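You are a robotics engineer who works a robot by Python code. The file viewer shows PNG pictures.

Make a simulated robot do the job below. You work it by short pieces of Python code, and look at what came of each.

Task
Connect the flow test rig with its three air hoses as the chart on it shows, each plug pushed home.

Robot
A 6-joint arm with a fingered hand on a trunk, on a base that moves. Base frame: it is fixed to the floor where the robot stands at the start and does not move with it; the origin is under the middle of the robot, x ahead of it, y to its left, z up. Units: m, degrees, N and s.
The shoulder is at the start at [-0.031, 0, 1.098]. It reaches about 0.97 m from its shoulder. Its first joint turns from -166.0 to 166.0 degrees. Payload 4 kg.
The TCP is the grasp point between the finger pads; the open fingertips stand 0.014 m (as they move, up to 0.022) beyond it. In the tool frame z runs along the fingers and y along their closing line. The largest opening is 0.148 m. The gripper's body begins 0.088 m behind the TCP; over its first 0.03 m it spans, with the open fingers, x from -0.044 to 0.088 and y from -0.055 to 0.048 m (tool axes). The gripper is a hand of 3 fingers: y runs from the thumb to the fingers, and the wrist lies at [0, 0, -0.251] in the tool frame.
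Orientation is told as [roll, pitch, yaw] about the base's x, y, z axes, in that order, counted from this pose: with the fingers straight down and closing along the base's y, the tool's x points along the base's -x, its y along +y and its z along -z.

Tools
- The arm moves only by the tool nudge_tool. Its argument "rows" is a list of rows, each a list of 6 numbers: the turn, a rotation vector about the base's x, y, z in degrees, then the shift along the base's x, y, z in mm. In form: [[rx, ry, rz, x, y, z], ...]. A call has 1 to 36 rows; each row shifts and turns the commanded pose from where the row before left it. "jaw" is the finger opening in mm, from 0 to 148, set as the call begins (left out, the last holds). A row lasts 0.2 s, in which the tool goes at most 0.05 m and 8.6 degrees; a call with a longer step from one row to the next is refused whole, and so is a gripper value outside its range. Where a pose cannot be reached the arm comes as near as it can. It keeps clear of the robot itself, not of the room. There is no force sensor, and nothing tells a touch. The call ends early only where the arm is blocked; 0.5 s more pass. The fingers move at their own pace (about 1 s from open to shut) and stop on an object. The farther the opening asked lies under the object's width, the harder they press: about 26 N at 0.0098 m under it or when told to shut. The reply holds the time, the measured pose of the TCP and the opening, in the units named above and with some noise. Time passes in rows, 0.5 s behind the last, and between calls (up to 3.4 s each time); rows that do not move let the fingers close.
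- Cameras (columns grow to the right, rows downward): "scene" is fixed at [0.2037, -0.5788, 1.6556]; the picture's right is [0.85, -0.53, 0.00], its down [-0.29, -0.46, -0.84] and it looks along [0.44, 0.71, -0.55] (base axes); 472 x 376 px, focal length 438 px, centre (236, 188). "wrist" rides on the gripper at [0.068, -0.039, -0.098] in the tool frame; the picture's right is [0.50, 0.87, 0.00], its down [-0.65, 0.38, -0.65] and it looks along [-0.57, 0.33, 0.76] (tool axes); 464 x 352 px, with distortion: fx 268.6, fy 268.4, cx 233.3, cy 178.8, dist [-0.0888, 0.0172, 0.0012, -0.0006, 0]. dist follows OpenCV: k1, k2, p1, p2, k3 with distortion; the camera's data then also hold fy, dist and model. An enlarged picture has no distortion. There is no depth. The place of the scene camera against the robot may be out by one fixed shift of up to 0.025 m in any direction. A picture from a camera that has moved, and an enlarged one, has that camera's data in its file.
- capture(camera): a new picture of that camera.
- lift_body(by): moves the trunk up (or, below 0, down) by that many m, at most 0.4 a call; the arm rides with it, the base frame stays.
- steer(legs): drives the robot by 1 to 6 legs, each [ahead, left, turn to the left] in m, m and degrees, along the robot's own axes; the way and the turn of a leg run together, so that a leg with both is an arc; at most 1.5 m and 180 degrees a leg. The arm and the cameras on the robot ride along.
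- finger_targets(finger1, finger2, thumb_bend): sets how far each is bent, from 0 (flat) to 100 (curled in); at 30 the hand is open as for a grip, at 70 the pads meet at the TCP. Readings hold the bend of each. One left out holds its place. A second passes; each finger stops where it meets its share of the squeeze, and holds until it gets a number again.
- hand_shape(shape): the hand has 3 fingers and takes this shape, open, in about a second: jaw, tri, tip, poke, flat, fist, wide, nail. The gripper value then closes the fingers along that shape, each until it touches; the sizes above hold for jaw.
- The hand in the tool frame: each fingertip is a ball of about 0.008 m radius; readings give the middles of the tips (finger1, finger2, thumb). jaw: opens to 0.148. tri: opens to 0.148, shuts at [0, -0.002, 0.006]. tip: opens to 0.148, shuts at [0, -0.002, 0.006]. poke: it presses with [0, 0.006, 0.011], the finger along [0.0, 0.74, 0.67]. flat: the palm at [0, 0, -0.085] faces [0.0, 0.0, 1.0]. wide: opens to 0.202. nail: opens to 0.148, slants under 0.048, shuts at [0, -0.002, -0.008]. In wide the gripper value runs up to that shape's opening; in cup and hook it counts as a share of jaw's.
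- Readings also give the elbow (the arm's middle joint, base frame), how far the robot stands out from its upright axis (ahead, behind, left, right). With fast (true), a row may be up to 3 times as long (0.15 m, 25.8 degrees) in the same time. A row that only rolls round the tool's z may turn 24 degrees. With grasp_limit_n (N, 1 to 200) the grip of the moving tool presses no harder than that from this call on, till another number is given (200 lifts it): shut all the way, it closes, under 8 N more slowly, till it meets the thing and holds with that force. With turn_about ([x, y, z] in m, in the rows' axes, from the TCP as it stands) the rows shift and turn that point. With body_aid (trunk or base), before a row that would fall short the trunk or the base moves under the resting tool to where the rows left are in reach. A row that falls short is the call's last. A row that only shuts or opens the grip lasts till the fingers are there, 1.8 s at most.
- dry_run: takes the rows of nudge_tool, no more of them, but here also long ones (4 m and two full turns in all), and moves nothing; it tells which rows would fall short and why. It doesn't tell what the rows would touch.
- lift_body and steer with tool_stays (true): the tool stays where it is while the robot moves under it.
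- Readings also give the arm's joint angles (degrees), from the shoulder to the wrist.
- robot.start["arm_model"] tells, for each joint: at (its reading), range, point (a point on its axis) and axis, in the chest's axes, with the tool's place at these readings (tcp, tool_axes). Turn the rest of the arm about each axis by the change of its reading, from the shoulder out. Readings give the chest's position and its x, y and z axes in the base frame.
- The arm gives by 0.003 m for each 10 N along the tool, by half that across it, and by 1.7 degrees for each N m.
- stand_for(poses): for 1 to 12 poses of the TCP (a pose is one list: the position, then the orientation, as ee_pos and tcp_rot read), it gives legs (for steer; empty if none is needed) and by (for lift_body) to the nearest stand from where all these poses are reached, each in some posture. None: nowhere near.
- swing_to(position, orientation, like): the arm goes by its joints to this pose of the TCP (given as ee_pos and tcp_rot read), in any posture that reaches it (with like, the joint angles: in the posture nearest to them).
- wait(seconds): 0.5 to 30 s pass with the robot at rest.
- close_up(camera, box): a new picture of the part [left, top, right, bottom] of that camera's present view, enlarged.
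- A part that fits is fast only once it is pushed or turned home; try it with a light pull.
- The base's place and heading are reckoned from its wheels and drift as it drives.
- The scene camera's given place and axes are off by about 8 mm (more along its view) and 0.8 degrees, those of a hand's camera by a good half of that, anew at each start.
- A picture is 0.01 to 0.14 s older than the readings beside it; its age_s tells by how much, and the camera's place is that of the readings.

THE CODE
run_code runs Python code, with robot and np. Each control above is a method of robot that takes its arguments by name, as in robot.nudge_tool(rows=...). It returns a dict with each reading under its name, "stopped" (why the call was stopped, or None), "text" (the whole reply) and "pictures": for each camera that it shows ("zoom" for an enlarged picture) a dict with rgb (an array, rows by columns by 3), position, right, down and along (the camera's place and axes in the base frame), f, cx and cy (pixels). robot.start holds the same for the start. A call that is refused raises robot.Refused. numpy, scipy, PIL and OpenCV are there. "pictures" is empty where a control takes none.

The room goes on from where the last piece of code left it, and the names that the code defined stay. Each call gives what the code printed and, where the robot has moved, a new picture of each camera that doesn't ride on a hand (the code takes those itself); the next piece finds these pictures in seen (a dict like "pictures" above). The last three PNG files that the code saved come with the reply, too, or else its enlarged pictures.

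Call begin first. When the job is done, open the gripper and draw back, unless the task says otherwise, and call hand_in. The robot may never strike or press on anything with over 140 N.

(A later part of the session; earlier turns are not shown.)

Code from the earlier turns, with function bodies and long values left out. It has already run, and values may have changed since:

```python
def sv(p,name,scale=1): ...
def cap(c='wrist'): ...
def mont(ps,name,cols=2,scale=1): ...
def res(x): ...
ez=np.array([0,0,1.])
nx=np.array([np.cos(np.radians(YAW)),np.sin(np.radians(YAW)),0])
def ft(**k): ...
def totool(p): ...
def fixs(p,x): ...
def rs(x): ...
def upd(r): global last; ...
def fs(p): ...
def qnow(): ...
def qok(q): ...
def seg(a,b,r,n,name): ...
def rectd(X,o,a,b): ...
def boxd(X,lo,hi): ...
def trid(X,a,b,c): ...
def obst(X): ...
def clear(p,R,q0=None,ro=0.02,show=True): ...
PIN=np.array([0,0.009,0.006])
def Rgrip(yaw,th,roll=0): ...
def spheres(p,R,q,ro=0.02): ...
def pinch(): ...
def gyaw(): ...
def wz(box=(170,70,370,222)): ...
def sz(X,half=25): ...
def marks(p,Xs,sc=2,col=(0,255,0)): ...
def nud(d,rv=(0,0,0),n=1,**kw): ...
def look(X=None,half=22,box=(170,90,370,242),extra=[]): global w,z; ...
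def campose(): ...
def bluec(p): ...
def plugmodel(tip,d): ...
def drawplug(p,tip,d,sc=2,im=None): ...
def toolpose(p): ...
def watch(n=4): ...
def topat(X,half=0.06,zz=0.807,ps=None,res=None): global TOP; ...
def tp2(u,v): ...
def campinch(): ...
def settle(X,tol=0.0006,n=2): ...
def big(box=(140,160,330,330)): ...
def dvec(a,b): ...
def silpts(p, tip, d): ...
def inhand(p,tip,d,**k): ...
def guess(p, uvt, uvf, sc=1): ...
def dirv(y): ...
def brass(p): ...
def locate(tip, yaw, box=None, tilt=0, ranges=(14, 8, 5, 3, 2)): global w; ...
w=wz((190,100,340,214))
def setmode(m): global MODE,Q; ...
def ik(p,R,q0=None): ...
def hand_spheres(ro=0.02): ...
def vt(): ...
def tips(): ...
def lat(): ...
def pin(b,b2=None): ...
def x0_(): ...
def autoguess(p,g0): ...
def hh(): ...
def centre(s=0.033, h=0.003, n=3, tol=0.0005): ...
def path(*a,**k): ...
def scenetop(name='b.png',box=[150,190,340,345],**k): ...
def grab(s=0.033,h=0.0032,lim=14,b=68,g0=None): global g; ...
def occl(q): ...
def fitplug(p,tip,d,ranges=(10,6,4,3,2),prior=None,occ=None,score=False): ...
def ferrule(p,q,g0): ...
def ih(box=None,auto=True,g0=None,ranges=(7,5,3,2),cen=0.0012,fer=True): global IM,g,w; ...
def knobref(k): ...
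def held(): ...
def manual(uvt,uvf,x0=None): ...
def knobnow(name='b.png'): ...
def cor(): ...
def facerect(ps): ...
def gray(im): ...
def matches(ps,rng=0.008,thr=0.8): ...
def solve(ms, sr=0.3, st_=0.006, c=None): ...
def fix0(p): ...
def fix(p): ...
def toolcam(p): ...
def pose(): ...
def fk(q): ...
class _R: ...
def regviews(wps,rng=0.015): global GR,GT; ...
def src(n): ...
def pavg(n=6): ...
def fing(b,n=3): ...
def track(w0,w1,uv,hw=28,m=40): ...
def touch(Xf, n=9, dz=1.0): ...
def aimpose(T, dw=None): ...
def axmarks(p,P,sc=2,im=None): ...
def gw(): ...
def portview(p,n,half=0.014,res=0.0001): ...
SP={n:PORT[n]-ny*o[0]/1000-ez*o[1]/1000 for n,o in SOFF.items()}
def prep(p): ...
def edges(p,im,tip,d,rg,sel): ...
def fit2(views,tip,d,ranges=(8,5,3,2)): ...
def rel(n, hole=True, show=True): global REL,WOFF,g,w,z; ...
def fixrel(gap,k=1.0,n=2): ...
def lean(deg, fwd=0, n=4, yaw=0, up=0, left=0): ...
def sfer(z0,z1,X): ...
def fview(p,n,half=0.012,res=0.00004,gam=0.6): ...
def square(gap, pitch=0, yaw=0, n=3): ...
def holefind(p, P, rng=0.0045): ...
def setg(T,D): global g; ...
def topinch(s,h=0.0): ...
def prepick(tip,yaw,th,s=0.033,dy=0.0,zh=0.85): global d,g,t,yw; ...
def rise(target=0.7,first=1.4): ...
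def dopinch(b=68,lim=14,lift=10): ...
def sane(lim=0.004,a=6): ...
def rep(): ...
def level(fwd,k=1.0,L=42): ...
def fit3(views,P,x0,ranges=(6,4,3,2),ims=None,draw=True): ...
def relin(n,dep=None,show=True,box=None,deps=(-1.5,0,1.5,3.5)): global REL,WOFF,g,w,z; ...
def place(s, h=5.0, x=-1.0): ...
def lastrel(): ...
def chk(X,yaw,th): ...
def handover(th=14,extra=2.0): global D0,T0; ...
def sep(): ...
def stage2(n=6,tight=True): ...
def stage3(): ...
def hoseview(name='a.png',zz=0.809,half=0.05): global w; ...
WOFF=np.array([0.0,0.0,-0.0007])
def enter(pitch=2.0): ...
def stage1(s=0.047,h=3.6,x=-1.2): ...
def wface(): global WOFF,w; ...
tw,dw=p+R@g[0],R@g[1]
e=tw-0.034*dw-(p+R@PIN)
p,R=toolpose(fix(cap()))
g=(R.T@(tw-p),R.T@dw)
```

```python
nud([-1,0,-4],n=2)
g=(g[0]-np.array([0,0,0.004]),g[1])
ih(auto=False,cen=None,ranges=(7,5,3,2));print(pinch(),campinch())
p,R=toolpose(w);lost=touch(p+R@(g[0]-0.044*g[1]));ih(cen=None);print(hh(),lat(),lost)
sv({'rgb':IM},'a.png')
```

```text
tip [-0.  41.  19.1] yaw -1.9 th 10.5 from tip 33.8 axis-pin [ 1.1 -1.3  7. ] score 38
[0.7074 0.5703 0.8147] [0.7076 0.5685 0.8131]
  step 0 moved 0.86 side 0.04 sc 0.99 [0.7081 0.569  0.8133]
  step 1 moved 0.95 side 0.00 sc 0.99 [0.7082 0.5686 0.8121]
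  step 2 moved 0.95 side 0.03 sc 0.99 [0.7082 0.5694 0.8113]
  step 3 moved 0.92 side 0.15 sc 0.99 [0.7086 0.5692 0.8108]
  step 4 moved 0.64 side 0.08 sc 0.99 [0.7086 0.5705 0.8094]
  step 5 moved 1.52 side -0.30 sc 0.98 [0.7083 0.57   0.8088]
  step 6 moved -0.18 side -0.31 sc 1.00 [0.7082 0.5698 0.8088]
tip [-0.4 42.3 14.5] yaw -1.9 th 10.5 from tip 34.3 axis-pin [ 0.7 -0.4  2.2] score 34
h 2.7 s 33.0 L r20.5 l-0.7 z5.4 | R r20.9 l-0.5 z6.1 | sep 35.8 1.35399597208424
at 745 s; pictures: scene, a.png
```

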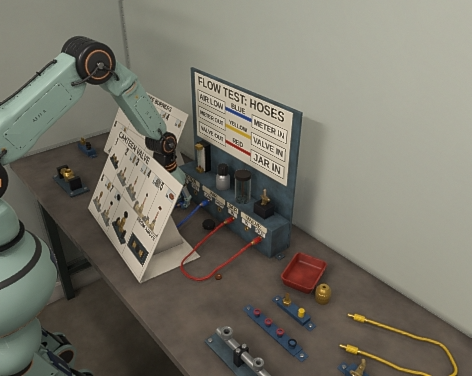

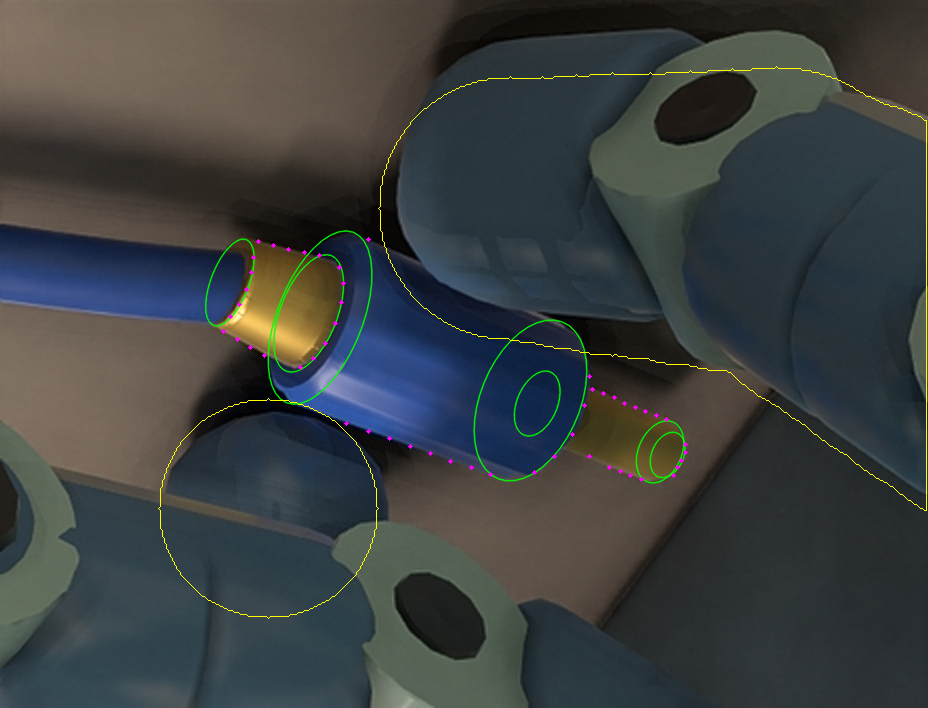

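```python
rise(0.7,1.6);dopinch()
```

```text
risen -0.15
  risen 2.29
  risen 1.49
  risen 0.55
pin 65.5 65.5 [65.0, 64.0, 99.0] L r18.5 l-0.8 z5.4 | R r20.0 l2.7 z4.2 | sep 31.7 750.1
tip [ 7.7 42.9 14.8] yaw 13.0 th 12.0 from tip 35.8 axis-pin [-0.1 -0.3  1.3] score 23
    h 2.9 s 34.1
pin 68 68 [67.0, 65.0, 100.0] L r12.2 l-0.1 z6.7 | R r16.2 l-1.2 z7.5 | sep 25.1 751.4
   751.9 L r13.6 l-0.1 z6.4 | R r16.2 l-1.2 z7.5 | sep 26.3 [67.0, 65.0, 100.0]
tip [ 6.3 40.9 17.2] yaw 12.6 th 11.7 from tip 34.1 axis-pin [-1.  -0.7  4.3] score 23
    h 3.0 s 36.2
   753.7 L r13.1 l0.2 z4.9 | R r17.8 l-3.0 z9.7 | sep 28.7 [68.0, 63.0, 100.0]
tip [ 5.2 40.  17.5] yaw 13.0 th 10.0 from tip 32.9 axis-pin [-2.1 -0.6  5.8] score 25
    h 4.0 s 35.8 [0.7076 0.5698 0.8188]
at 754 s; pictures: scene, a.png
```

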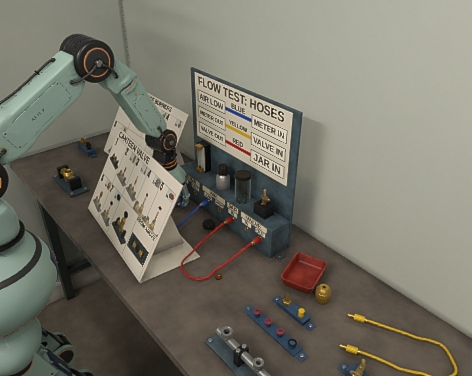

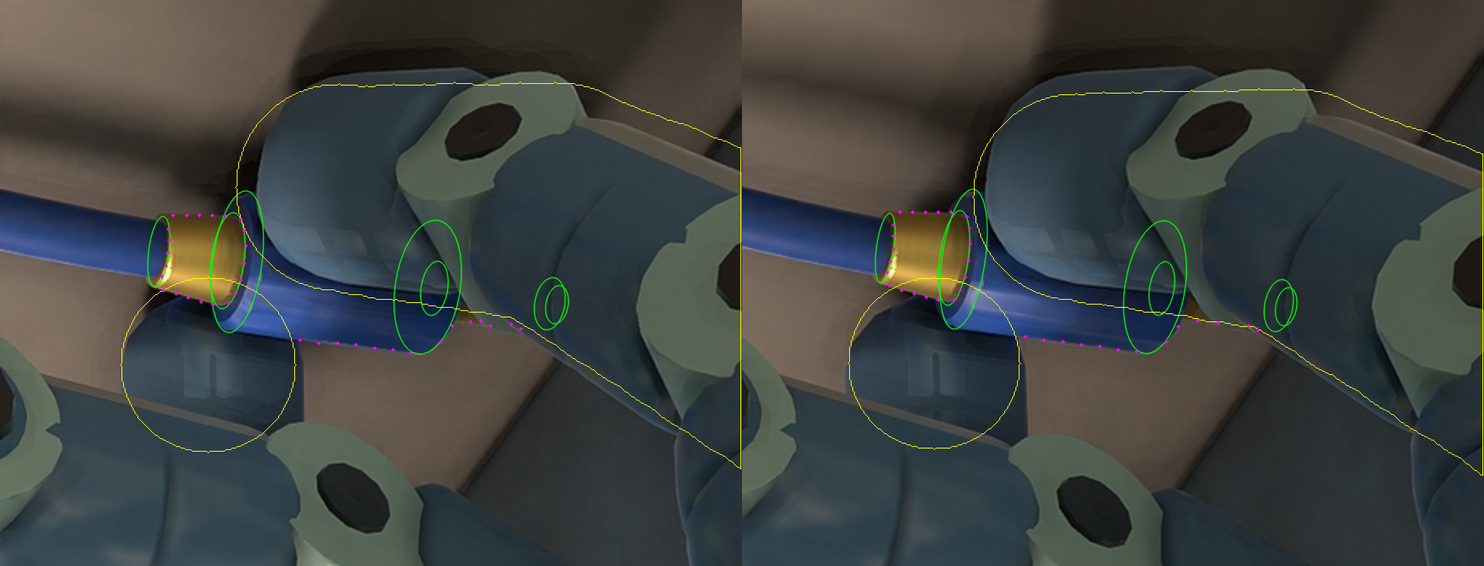

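```python
watch(2);ih(cen=0.002);print(hh());p,R=toolpose(w);z=sz(p+R@PIN,22)
mont([IM,drawplug(z,p+R@g[0]+WOFF,R@g[1])],'a.png',scale=0.9);print(WOFF);sv(fix(cap()),'b.png',2)
```

```text
754.3 L r10.4 l-0.1 z6.9 | R r18.4 l-3.6 z8.7 | sep 26.7 [68.0, 63.0, 100.0]
   754.8 L r10.4 l-0.1 z6.9 | R r18.4 l-3.6 z8.7 | sep 26.7 [68.0, 63.0, 100.0]
tip [ 4.2 39.7 17.7] yaw 13.3 th 9.3 from tip 32.3 axis-pin [-3.1 -0.3  6.4] score 23
h 4.0 s 36.2
[-0.0009  0.     -0.0009]
at 755 s; pictures: scene, a.png, b.png
```

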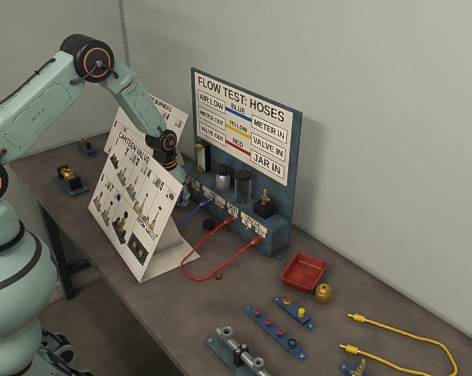

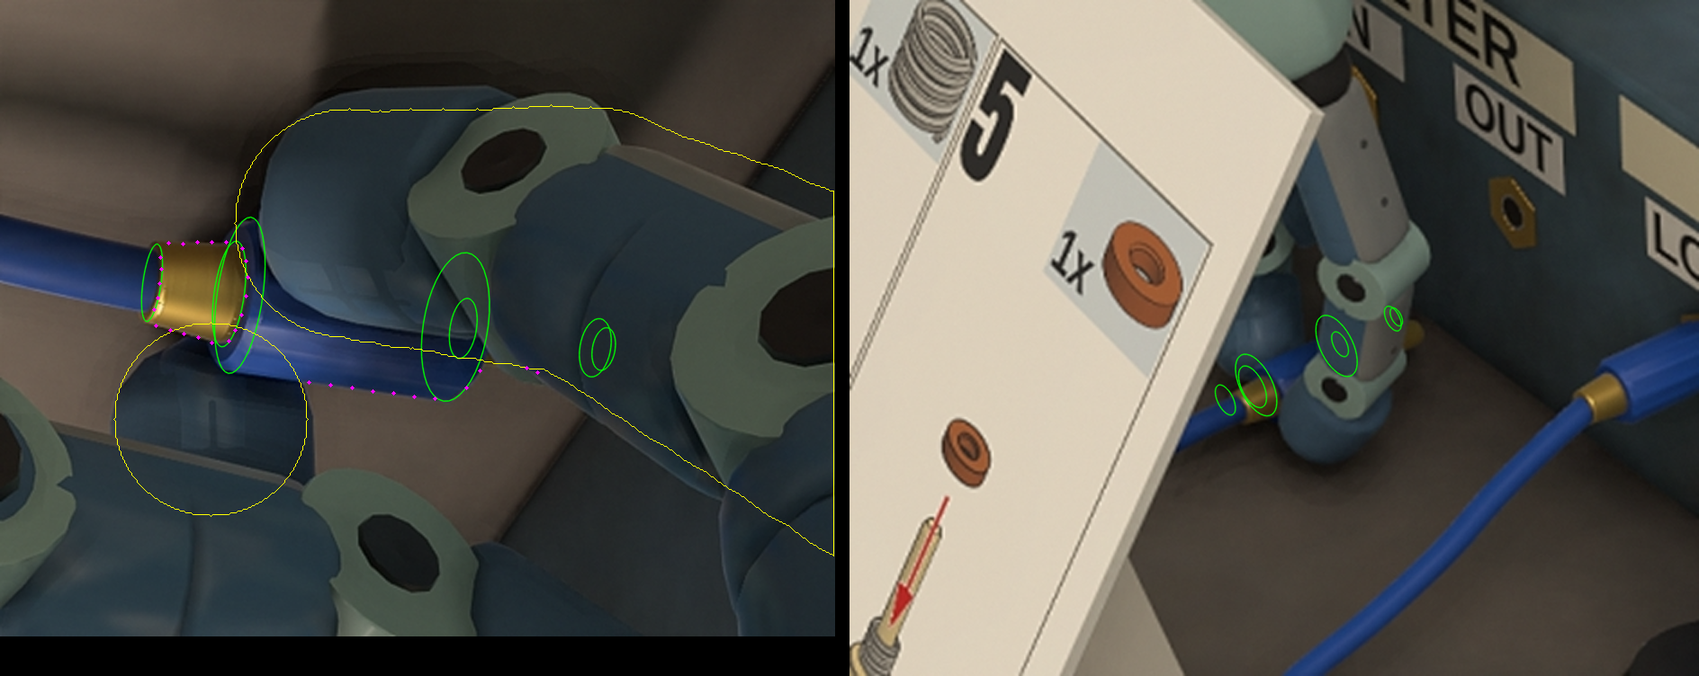

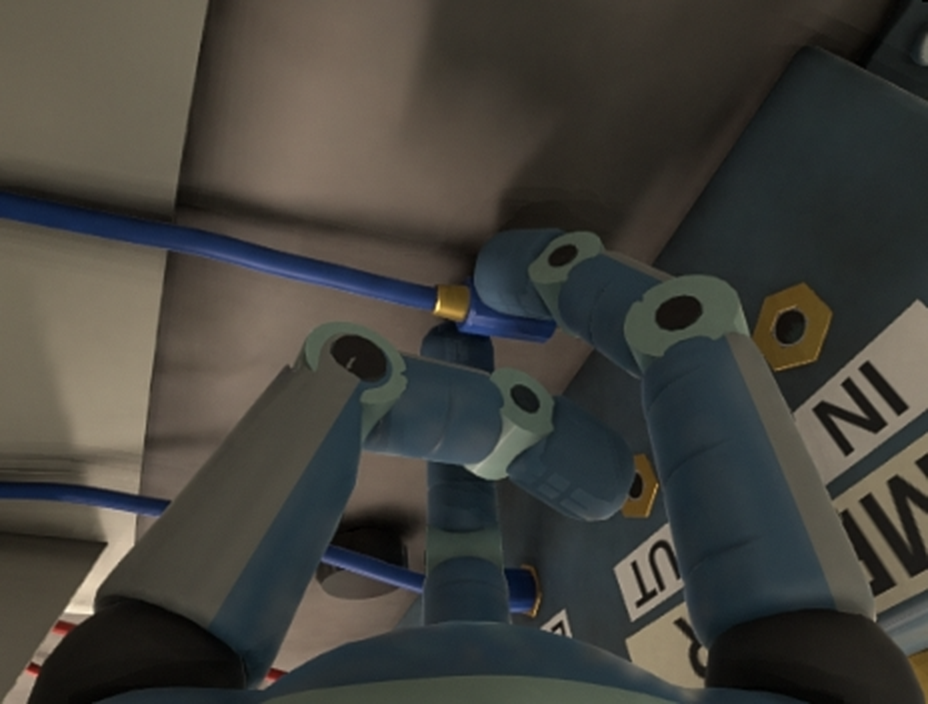

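```python
nud([0,0,-8],n=3);fing(63);nud([0,0,6],n=2)
t,d,yw,im=locate([0.741,0.574,0.807],8,ranges=(14,8,5,3,2));sv({'rgb':im},'a.png');print(campinch(),lat())
```

```text
pin 63 63 [63.0, 64.0, 100.0] L r21.3 l-0.4 z5.9 | R r18.3 l-2.6 z10.2 | sep 35.9 757.0
tip [0.7422 0.574  0.8061] yaw 10.6 tilt -4.0 e 34.42
[0.7094 0.5688 0.8167] L r21.3 l-0.4 z5.9 | R r20.2 l-1.4 z8.8 | sep 36.7
at 758 s; pictures: scene, a.png
```

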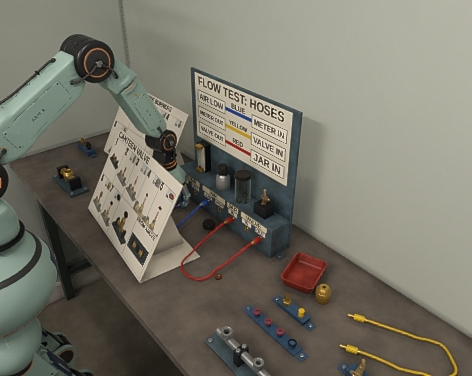

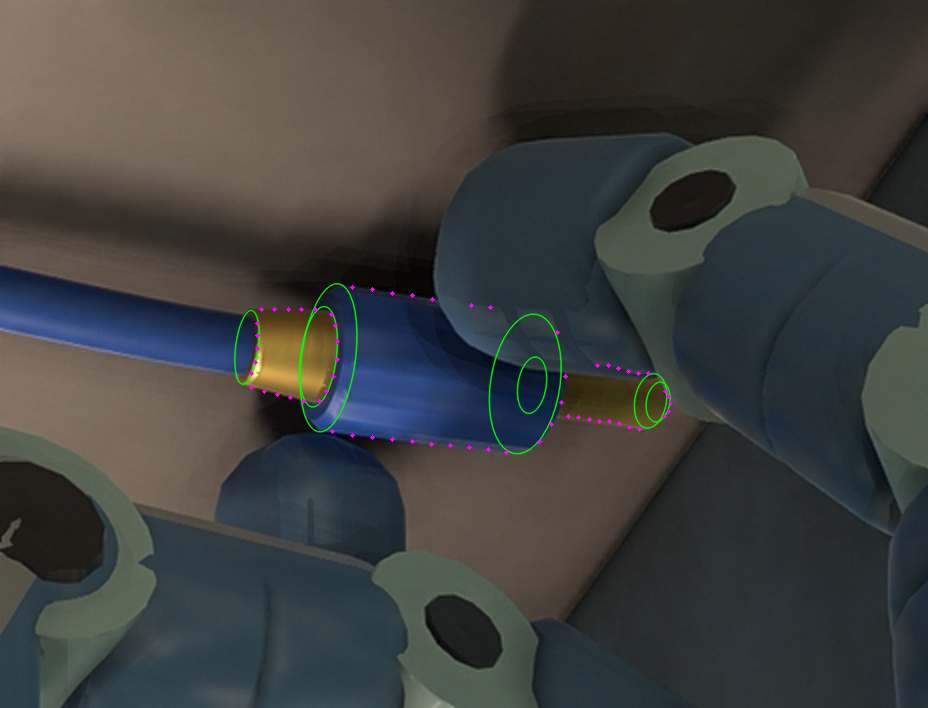

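```python
fing(60);fing(63)
X=t-0.033*d
chk([X[0],X[1],0.809],10.6,9)
path([([X[0],X[1],0.818],Rgrip(10.6,9))],step=0.008,astep=3)
p,R=toolpose(fix(cap()));g=(R.T@(t-p),R.T@d)
ih(auto=False,cen=None,ranges=(7,5,3,2));sv({'rgb':IM},'a.png');print(pinch(),campinch(),lat())
```

```text
pin 60 60 [60.0, 60.0, 100.0] L r26.2 l0.1 z6.4 | R r27.3 l-0.2 z6.6 | sep 46.5 758.7
pin 63 63 [63.0, 63.0, 100.0] L r21.0 l0.7 z5.8 | R r20.2 l-0.6 z6.0 | sep 36.3 759.6
(array([0.71 , 0.568, 0.809]), 10.6, 9) q [-2. 49. 98. -1. 18.  2.] ok {'card': (19, 'fore'), 'rib': (11, 'cam'), 'card2': (56, 'finger'), 'rigbox': (21, 'thumb'), 'shelf': (39, 'thumb'), 'table': (2, 'tip')}
rows 4 q end [-2. 48. 99. -1. 19.  2.]  {'card': (21, 'wrist'), 'rib': (12, 'cam'), 'rigbox': (20, 'finger'), 'shelf': (38, 'finger'), 'table': (9, 'tip')}
pinch [0.7096 0.569  0.8174] yaw 10.5 j [-2.3, 48.1, 0.0, 98.8, -1.3, 19.2, 3.0] t 760.7
tip [ 1.2 41.3 20.6] yaw 1.0 th 11.2 from tip 34.5 axis-pin [ 0.6 -1.6  7.9] score 20
[0.7096 0.569  0.8174] [0.7082 0.5684 0.8164] L r21.0 l0.7 z5.8 | R r20.2 l-0.6 z6.0 | sep 36.3
at 761 s; pictures: scene, a.png
```

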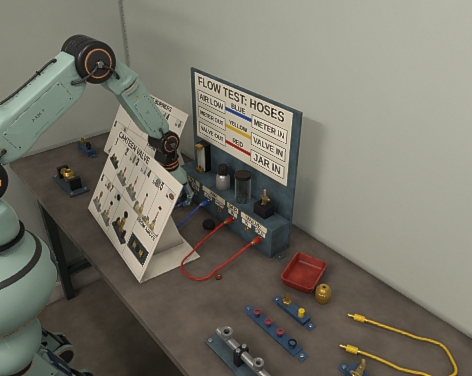

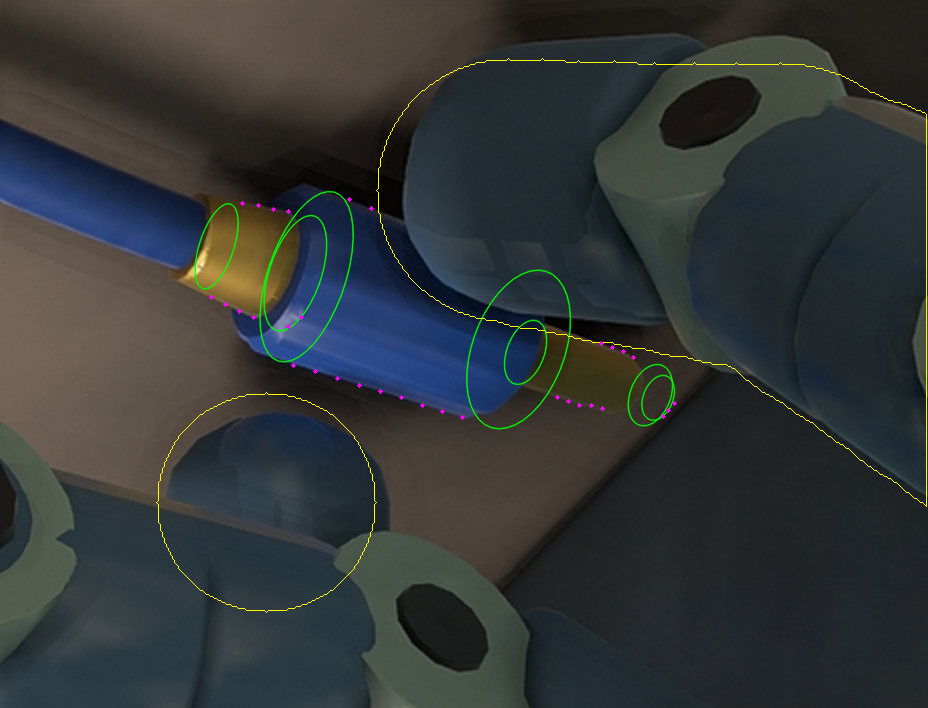

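```python
g=(g[0]-0.0023*g[1],g[1])
ih(auto=True,cen=None,ranges=(7,5,3,2));sv({'rgb':IM},'a.png');print(hh())
```

```text
tip [ 0.  38.7 21.9] yaw 0.0 th 12.8 from tip 32.5 axis-pin [ 0.  -2.   8.7] score 35
h 8.9 s 31.8
at 761 s; pictures: a.png
```

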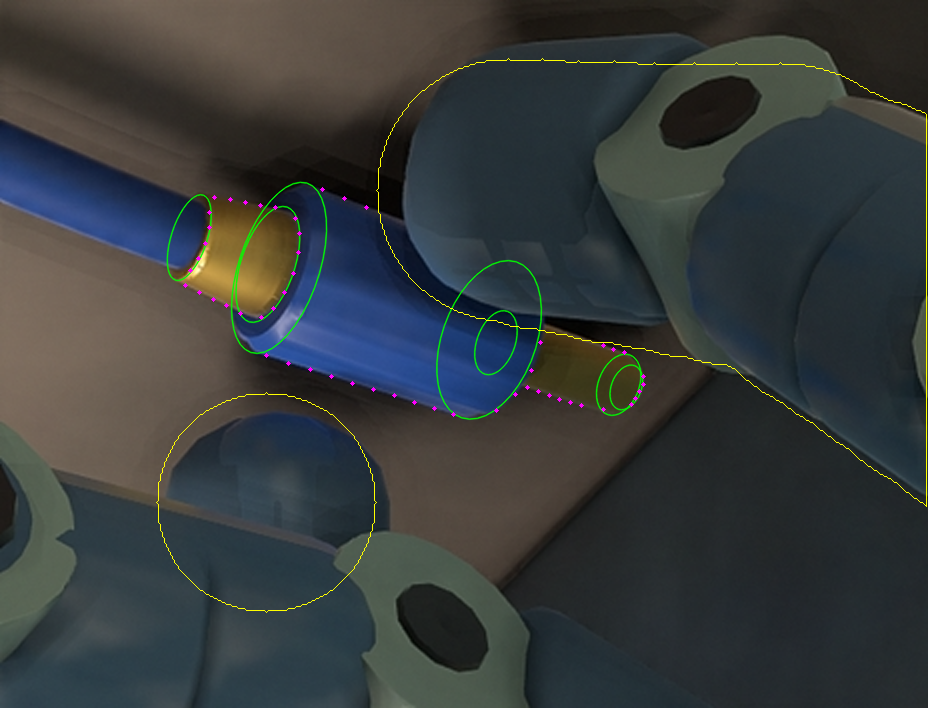

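```python
nud([0,0,-3.5],n=2)
g=(g[0]-np.array([0,-0.0005,0.0035]),g[1])
ih(auto=True,cen=None,ranges=(7,5,3,2));print(pinch(),campinch())
p,R=toolpose(w);lost=touch(p+R@(g[0]-0.044*g[1]));ih(cen=None);print(hh(),lat(),lost)
sv({'rgb':IM},'a.png')
```

```text
tip [ 0.9 39.8 18.2] yaw 0.2 th 12.9 from tip 32.8 axis-pin [ 0.8 -1.1  5. ] score 38
[0.7071 0.5692 0.8125] [0.7078 0.567  0.8133]
  step 0 moved -0.03 side -0.11 sc 0.99 [0.7078 0.5668 0.8134]
tip [ 1.1 39.8 18. ] yaw 0.2 th 12.7 from tip 32.7 axis-pin [ 1.  -1.1  4.9] score 38
h 5.1 s 32.0 L r21.0 l0.7 z5.8 | R r20.2 l-0.6 z6.0 | sep 36.3 1.0290133896758602
at 762 s; pictures: scene, a.png
```

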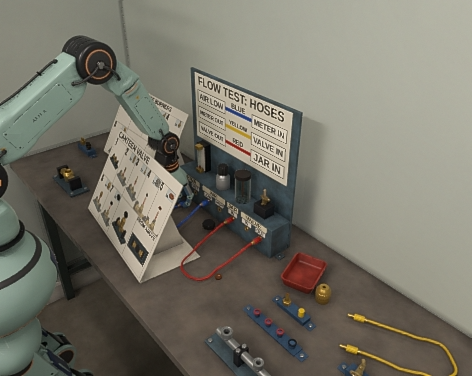

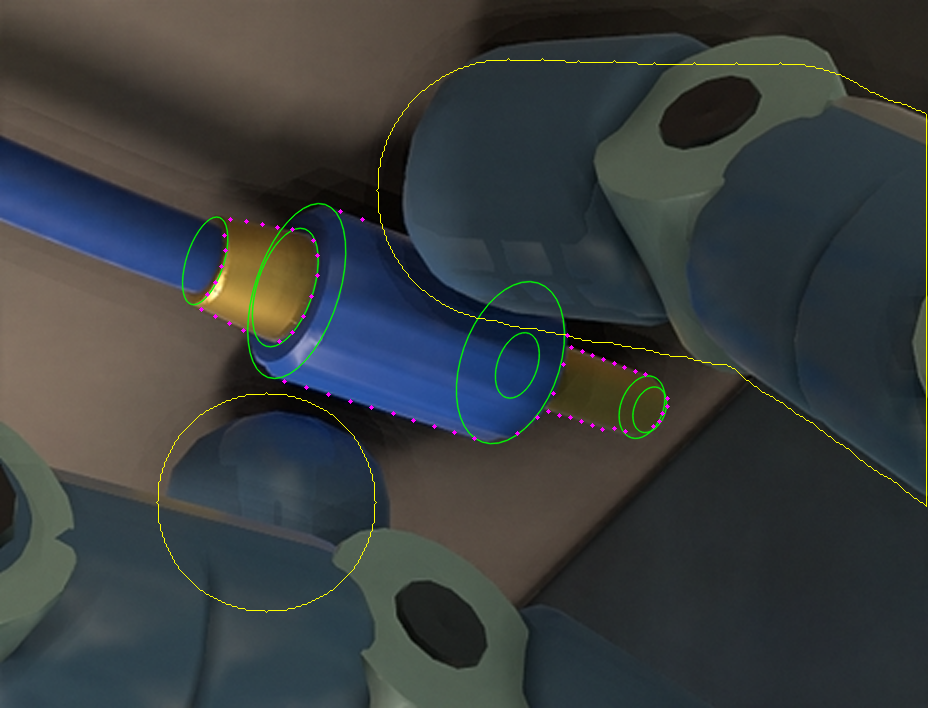

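```python
p,R=toolpose(w);lost=touch(p+R@(g[0]-0.044*g[1]),dz=1.2);ih(cen=None);print(hh(),lat(),lost)
sv({'rgb':IM},'a.png')
```

```text
step 0 moved 1.58 side -0.12 sc 0.99 [0.7082 0.5668 0.8116]
  step 1 moved 1.08 side -0.07 sc 1.00 [0.7076 0.5685 0.8111]
  step 2 moved 0.98 side 0.06 sc 0.99 [0.7089 0.5677 0.8096]
  step 3 moved 0.20 side 0.26 sc 1.00 [0.709  0.5678 0.8093]
tip [ 1.1 40.1 14.1] yaw -0.1 th 13.1 from tip 32.1 axis-pin [ 1.1 -0.2  0.8] score 39
h 1.1 s 31.4 L r21.0 l0.7 z5.8 | R r20.2 l-0.6 z6.0 | sep 36.3 0.9665399383293077
at 764 s; pictures: scene, a.png
```

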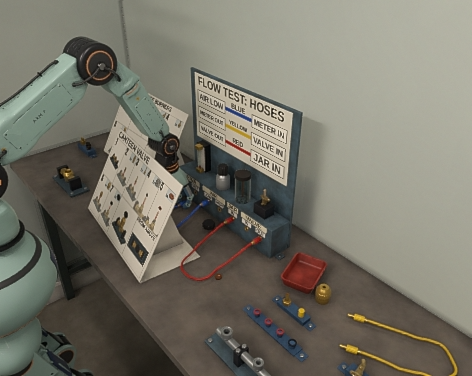

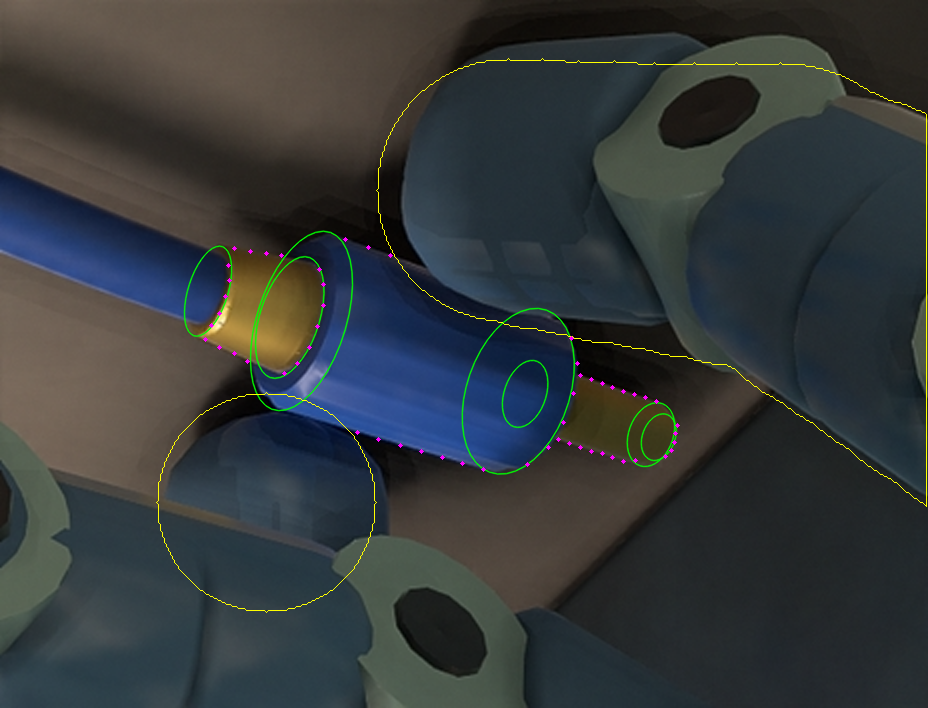

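```python
rise(1.0,1.8);nud([0,0,0],grasp_limit_n=14)
pin(65.5);ih(cen=None);print(hh());sv({'rgb':IM},'a.png')
```

```text
risen 0.32
  risen 2.47
  risen 0.72
pin 65.5 65.5 [66.0, 64.0, 100.0] L r16.0 l-0.3 z5.3 | R r18.3 l0.2 z6.3 | sep 29.5 767.6
tip [ 0.3 39.6 14.5] yaw 0.5 th 12.5 from tip 31.7 axis-pin [ 0.1 -0.4  1.6] score 31
h 1.7 s 32.0
at 768 s; pictures: scene, a.png
```

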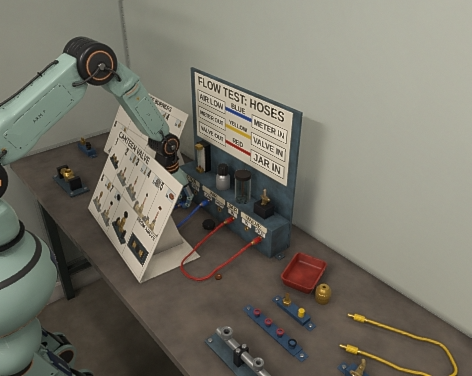

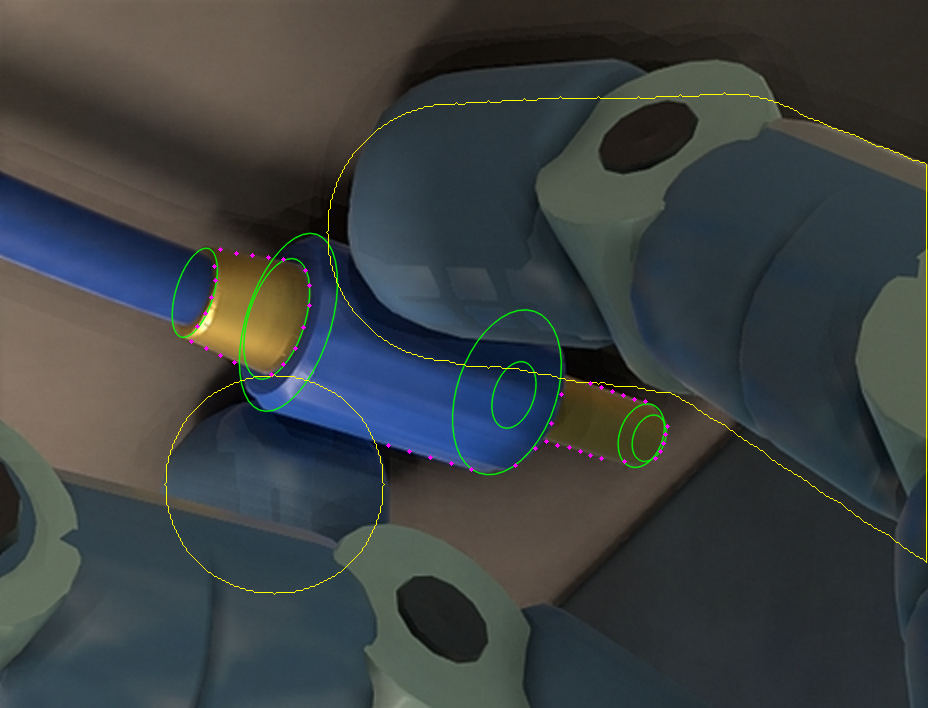

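```python
pin(68);watch(1);ih();print('   ',hh());I1=IM
nud([0,0,10],n=3);watch(2);ih();print('   ',hh(),campinch())
mont([I1,IM],'a.png',scale=0.8)
```

```text
pin 68 68 [66.0, 65.0, 100.0] L r13.7 l-0.2 z8.0 | R r14.6 l0.2 z7.4 | sep 24.3 768.9
   769.4 L r14.5 l-0.7 z8.6 | R r14.5 l-1.7 z8.6 | sep 25.7 [66.0, 65.0, 100.0]
tip [-1.6 39.2 16.3] yaw -2.7 th 11.5 from tip 31.7 axis-pin [-0.2 -0.8  4. ] score 26
    h 1.1 s 33.3
   770.8 L r14.2 l-1.2 z7.3 | R r17.0 l-0.3 z8.5 | sep 26.6 [66.0, 64.0, 100.0]
   771.3 L r14.2 l-1.2 z7.3 | R r17.0 l-0.3 z8.5 | sep 26.6 [66.0, 64.0, 100.0]
tip [-2.7 40.7 16.4] yaw -1.4 th 9.0 from tip 33.0 axis-pin [-1.9 -0.9  5.2] score 28
    h 3.2 s 33.5 [0.7087 0.5679 0.8193]
at 771 s; pictures: scene, a.png
```

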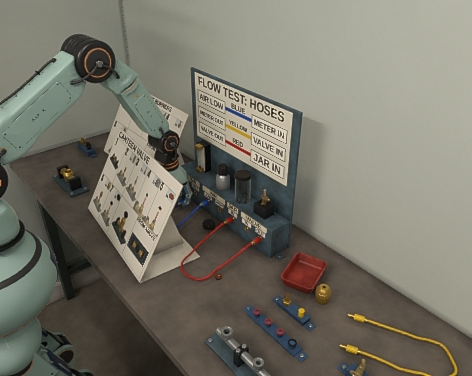

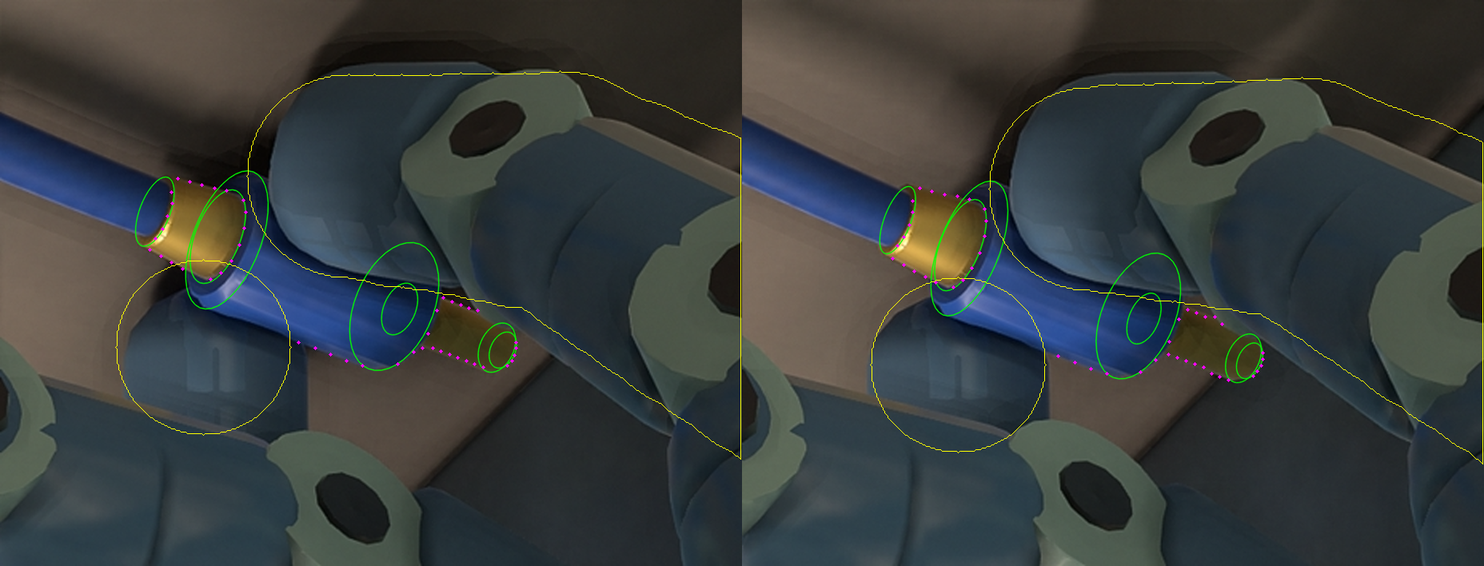

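```python
PN='MO'
X,R,a=aimpose(SP[PN]-0.012*nx,nx+0.035*ez);print(X,a)
p0=pinch()
path([([p0[0],p0[1],0.84],pose()[1]),(X,R)],step=0.01,astep=3)
rel(PN)
```

```text
[0.7126 0.545  0.8505] [10.0431 11.0172]
rows 5 q end [  0.  43. 102.   1.  19.  -1.]  {'card': (28, 'wrist'), 'rib': (14, 'cam'), 'rigbox': (22, 'thumb'), 'table': (23, 'tip')}
pinch [0.7131 0.5445 0.8506] yaw 10.3 j [0.4, 43.4, 0.0, 102.1, 0.9, 18.6, -1.6] t 772.7
tip [-2.7 40.4 14.6] yaw -2.7 th 8.1 from tip 32.4 axis-pin [-1.2 -0.6  4.1] score 31
hole score 1.35 WOFF [-0.2  0.  -0.2]
REL gap 10.1 left -1.9 up -1.4 yaw -0.3 pitch 4.6 score 45 h 4.9 s 34.4 L r14.2 l-1.2 z7.3 | R r17.0 l-0.3 z8.5 | sep 26.6
at 773 s; pictures: scene, a.png, b.png
```

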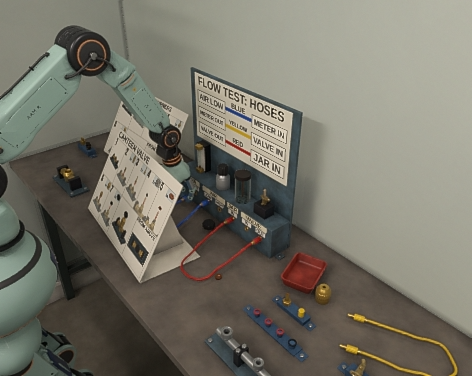

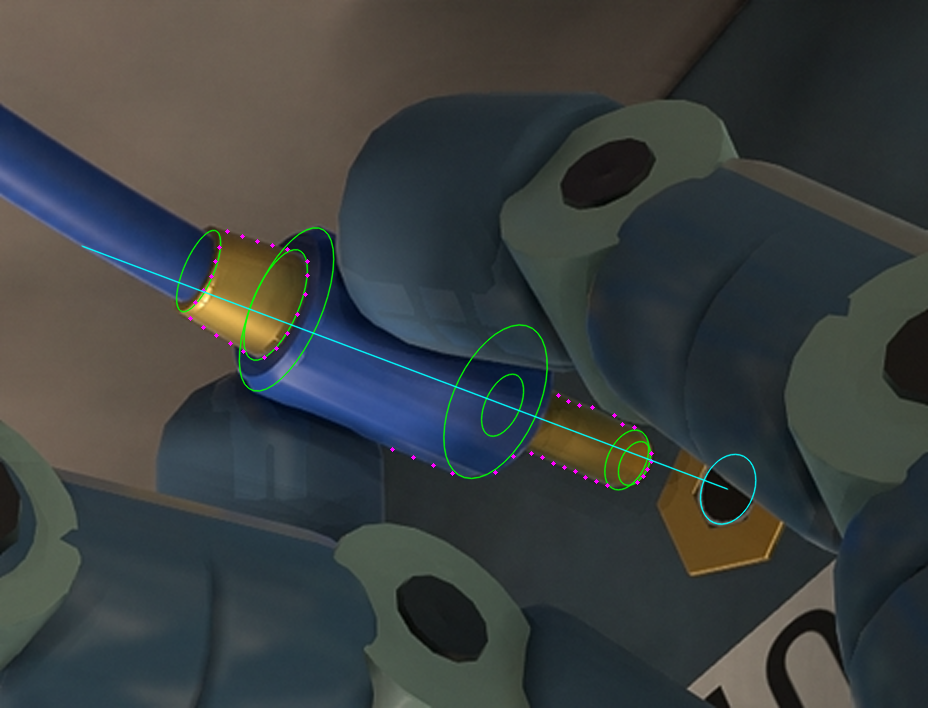

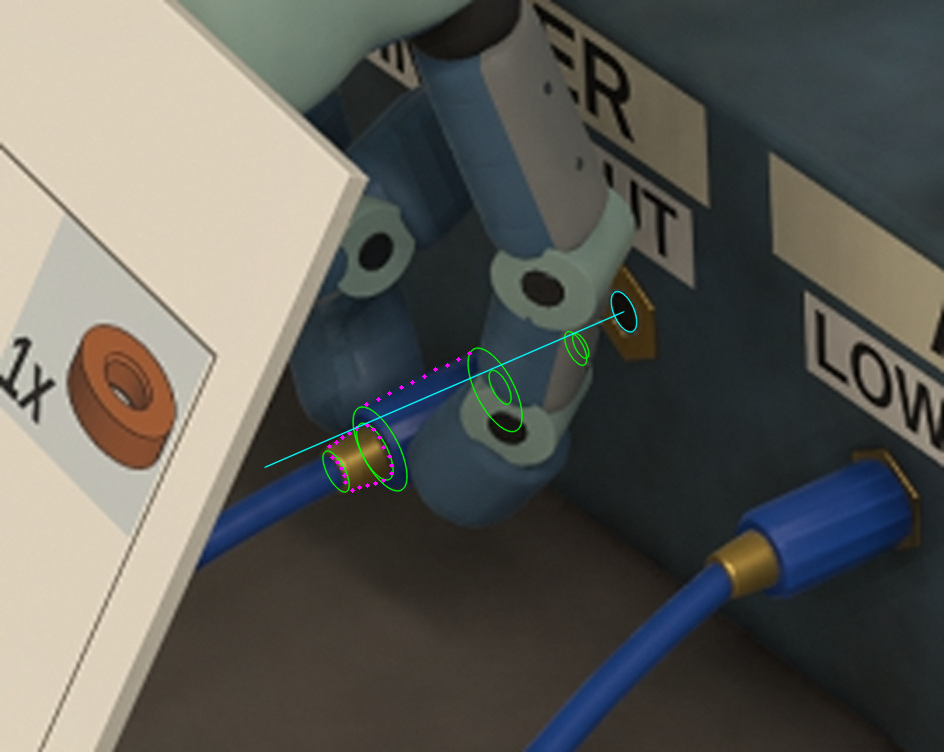

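```python
square(0.007,pitch=2.0,n=3);rel(PN,show=False);sane()
if abs(REL['left'])>0.0005 or abs(REL['up'])>0.0005: fixrel(0.006);
rel(PN)
gMO=(g[0].copy(),g[1].copy());wMO=w;zMO=z;pMO=pose();RELMO=dict(REL);WOFFMO=WOFF.copy()
ih(cen=0.002);gMOw=(g[0].copy(),g[1].copy());g=gMO
print(gMO,gMOw,pinch(),campinch(),SP['MI']-SP['MO'])
```

```text
tip [-2.3 41.2 13.8] yaw -1.2 th 5.4 from tip 32.8 axis-pin [-1.6 -0.5  4.8] score 33
hole score 1.31 WOFF [-0.7 -0.3 -0.6]
REL gap 6.4 left 1.1 up 1.6 yaw 1.0 pitch 4.2 score 47 h 5.1 s 34.6 L r14.2 l-1.2 z7.3 | R r17.0 l-0.3 z8.5 | sep 26.6
tip [-2.2 42.4 13.6] yaw 0.8 th 1.9 from tip 33.6 axis-pin [-2.7 -0.2  6.5] score 31
hole score 1.20 WOFF [ 0.2  0.6 -0. ]
REL gap 6.3 left 0.9 up 2.4 yaw 2.5 pitch 6.7 score 44 h 4.8 s 34.5 L r14.2 l-1.2 z7.3 | R r17.0 l-0.3 z8.5 | sep 26.6
tip [-2.2 42.3 13.6] yaw 0.7 th 2.0 from tip 33.6 axis-pin [-2.6 -0.2  6.4] score 31
(array([-0.0023,  0.0425,  0.0138]), array([0.0148, 0.9994, 0.0314])) (array([-0.0022,  0.0423,  0.0136]), array([0.0125, 0.9993, 0.0357])) [0.7163 0.5453 0.8515] [0.7168 0.5455 0.8515] [-0.0091  0.0592 -0.0002]
at 774 s; pictures: scene, a.png, b.png
```

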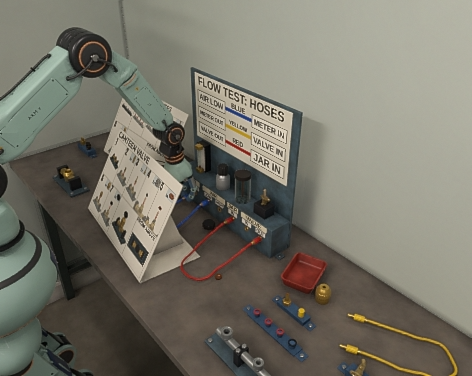

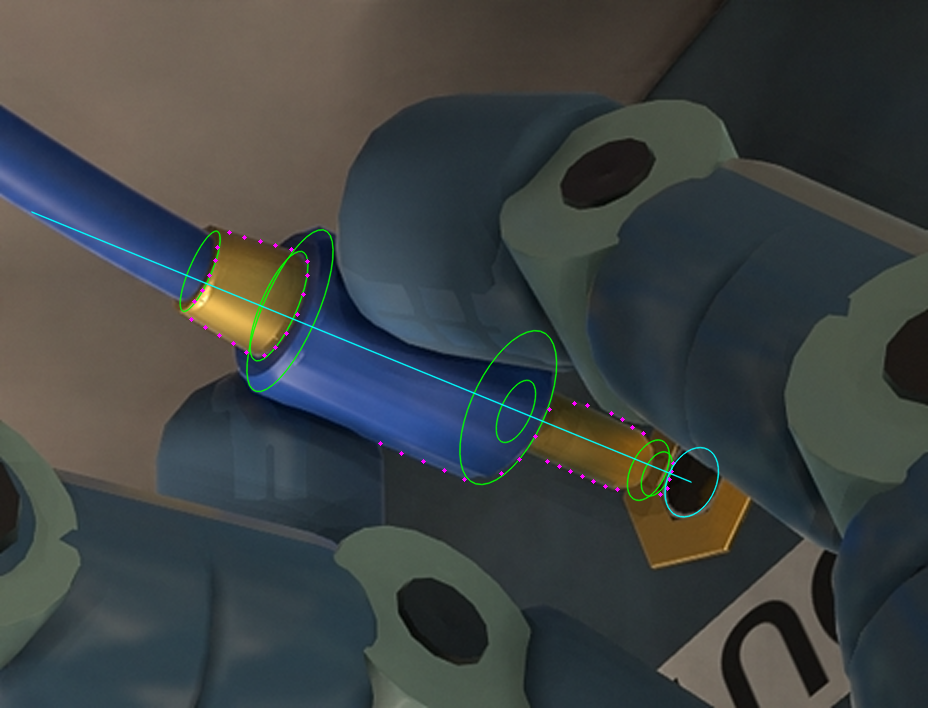

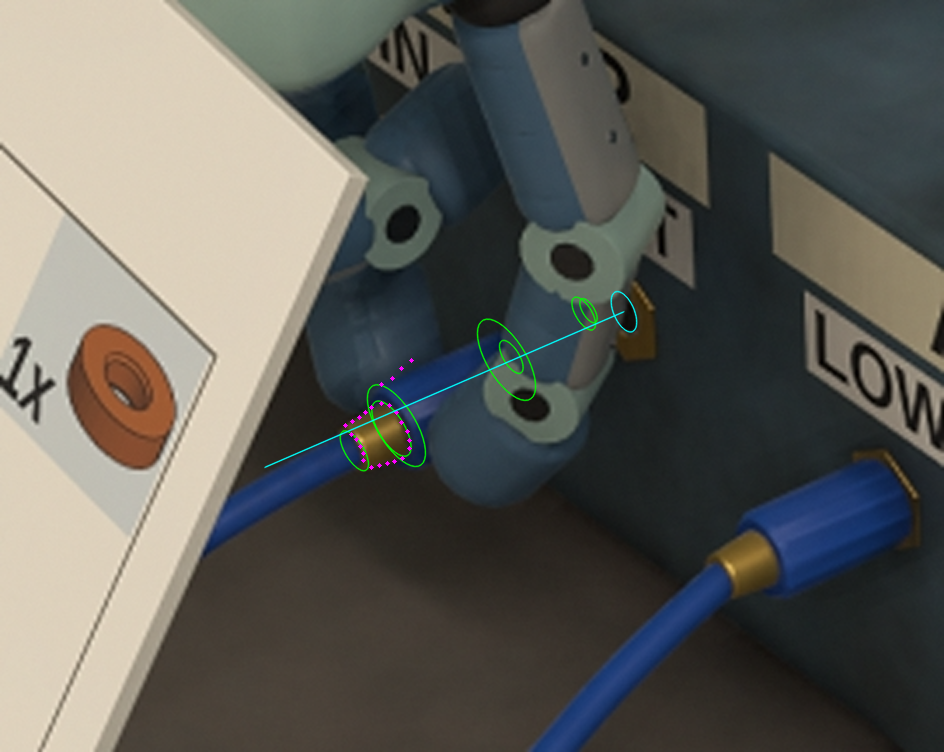

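```python
nud(-6*nx,n=2)
g=(np.array([-0.0027,0.0404,0.0146]),dvec(np.radians(-2.7),np.radians(8.1)))
rel(PN);print(g)
```

```text
tip [-2.8 40.5 14.3] yaw -2.7 th 7.4 from tip 32.4 axis-pin [-1.3 -0.6  4.1] score 33
hole score 1.28 WOFF [0.1 0.1 0.1]
REL gap 12.6 left -1.8 up -0.9 yaw -0.2 pitch 2.8 score 48 h 4.8 s 34.3 L r14.2 l-1.2 z7.3 | R r17.0 l-0.3 z8.5 | sep 26.6
(array([-0.004 ,  0.0418,  0.0161]), array([-0.0333,  0.9946,  0.0987]))
at 775 s; pictures: scene, a.png, b.png
```

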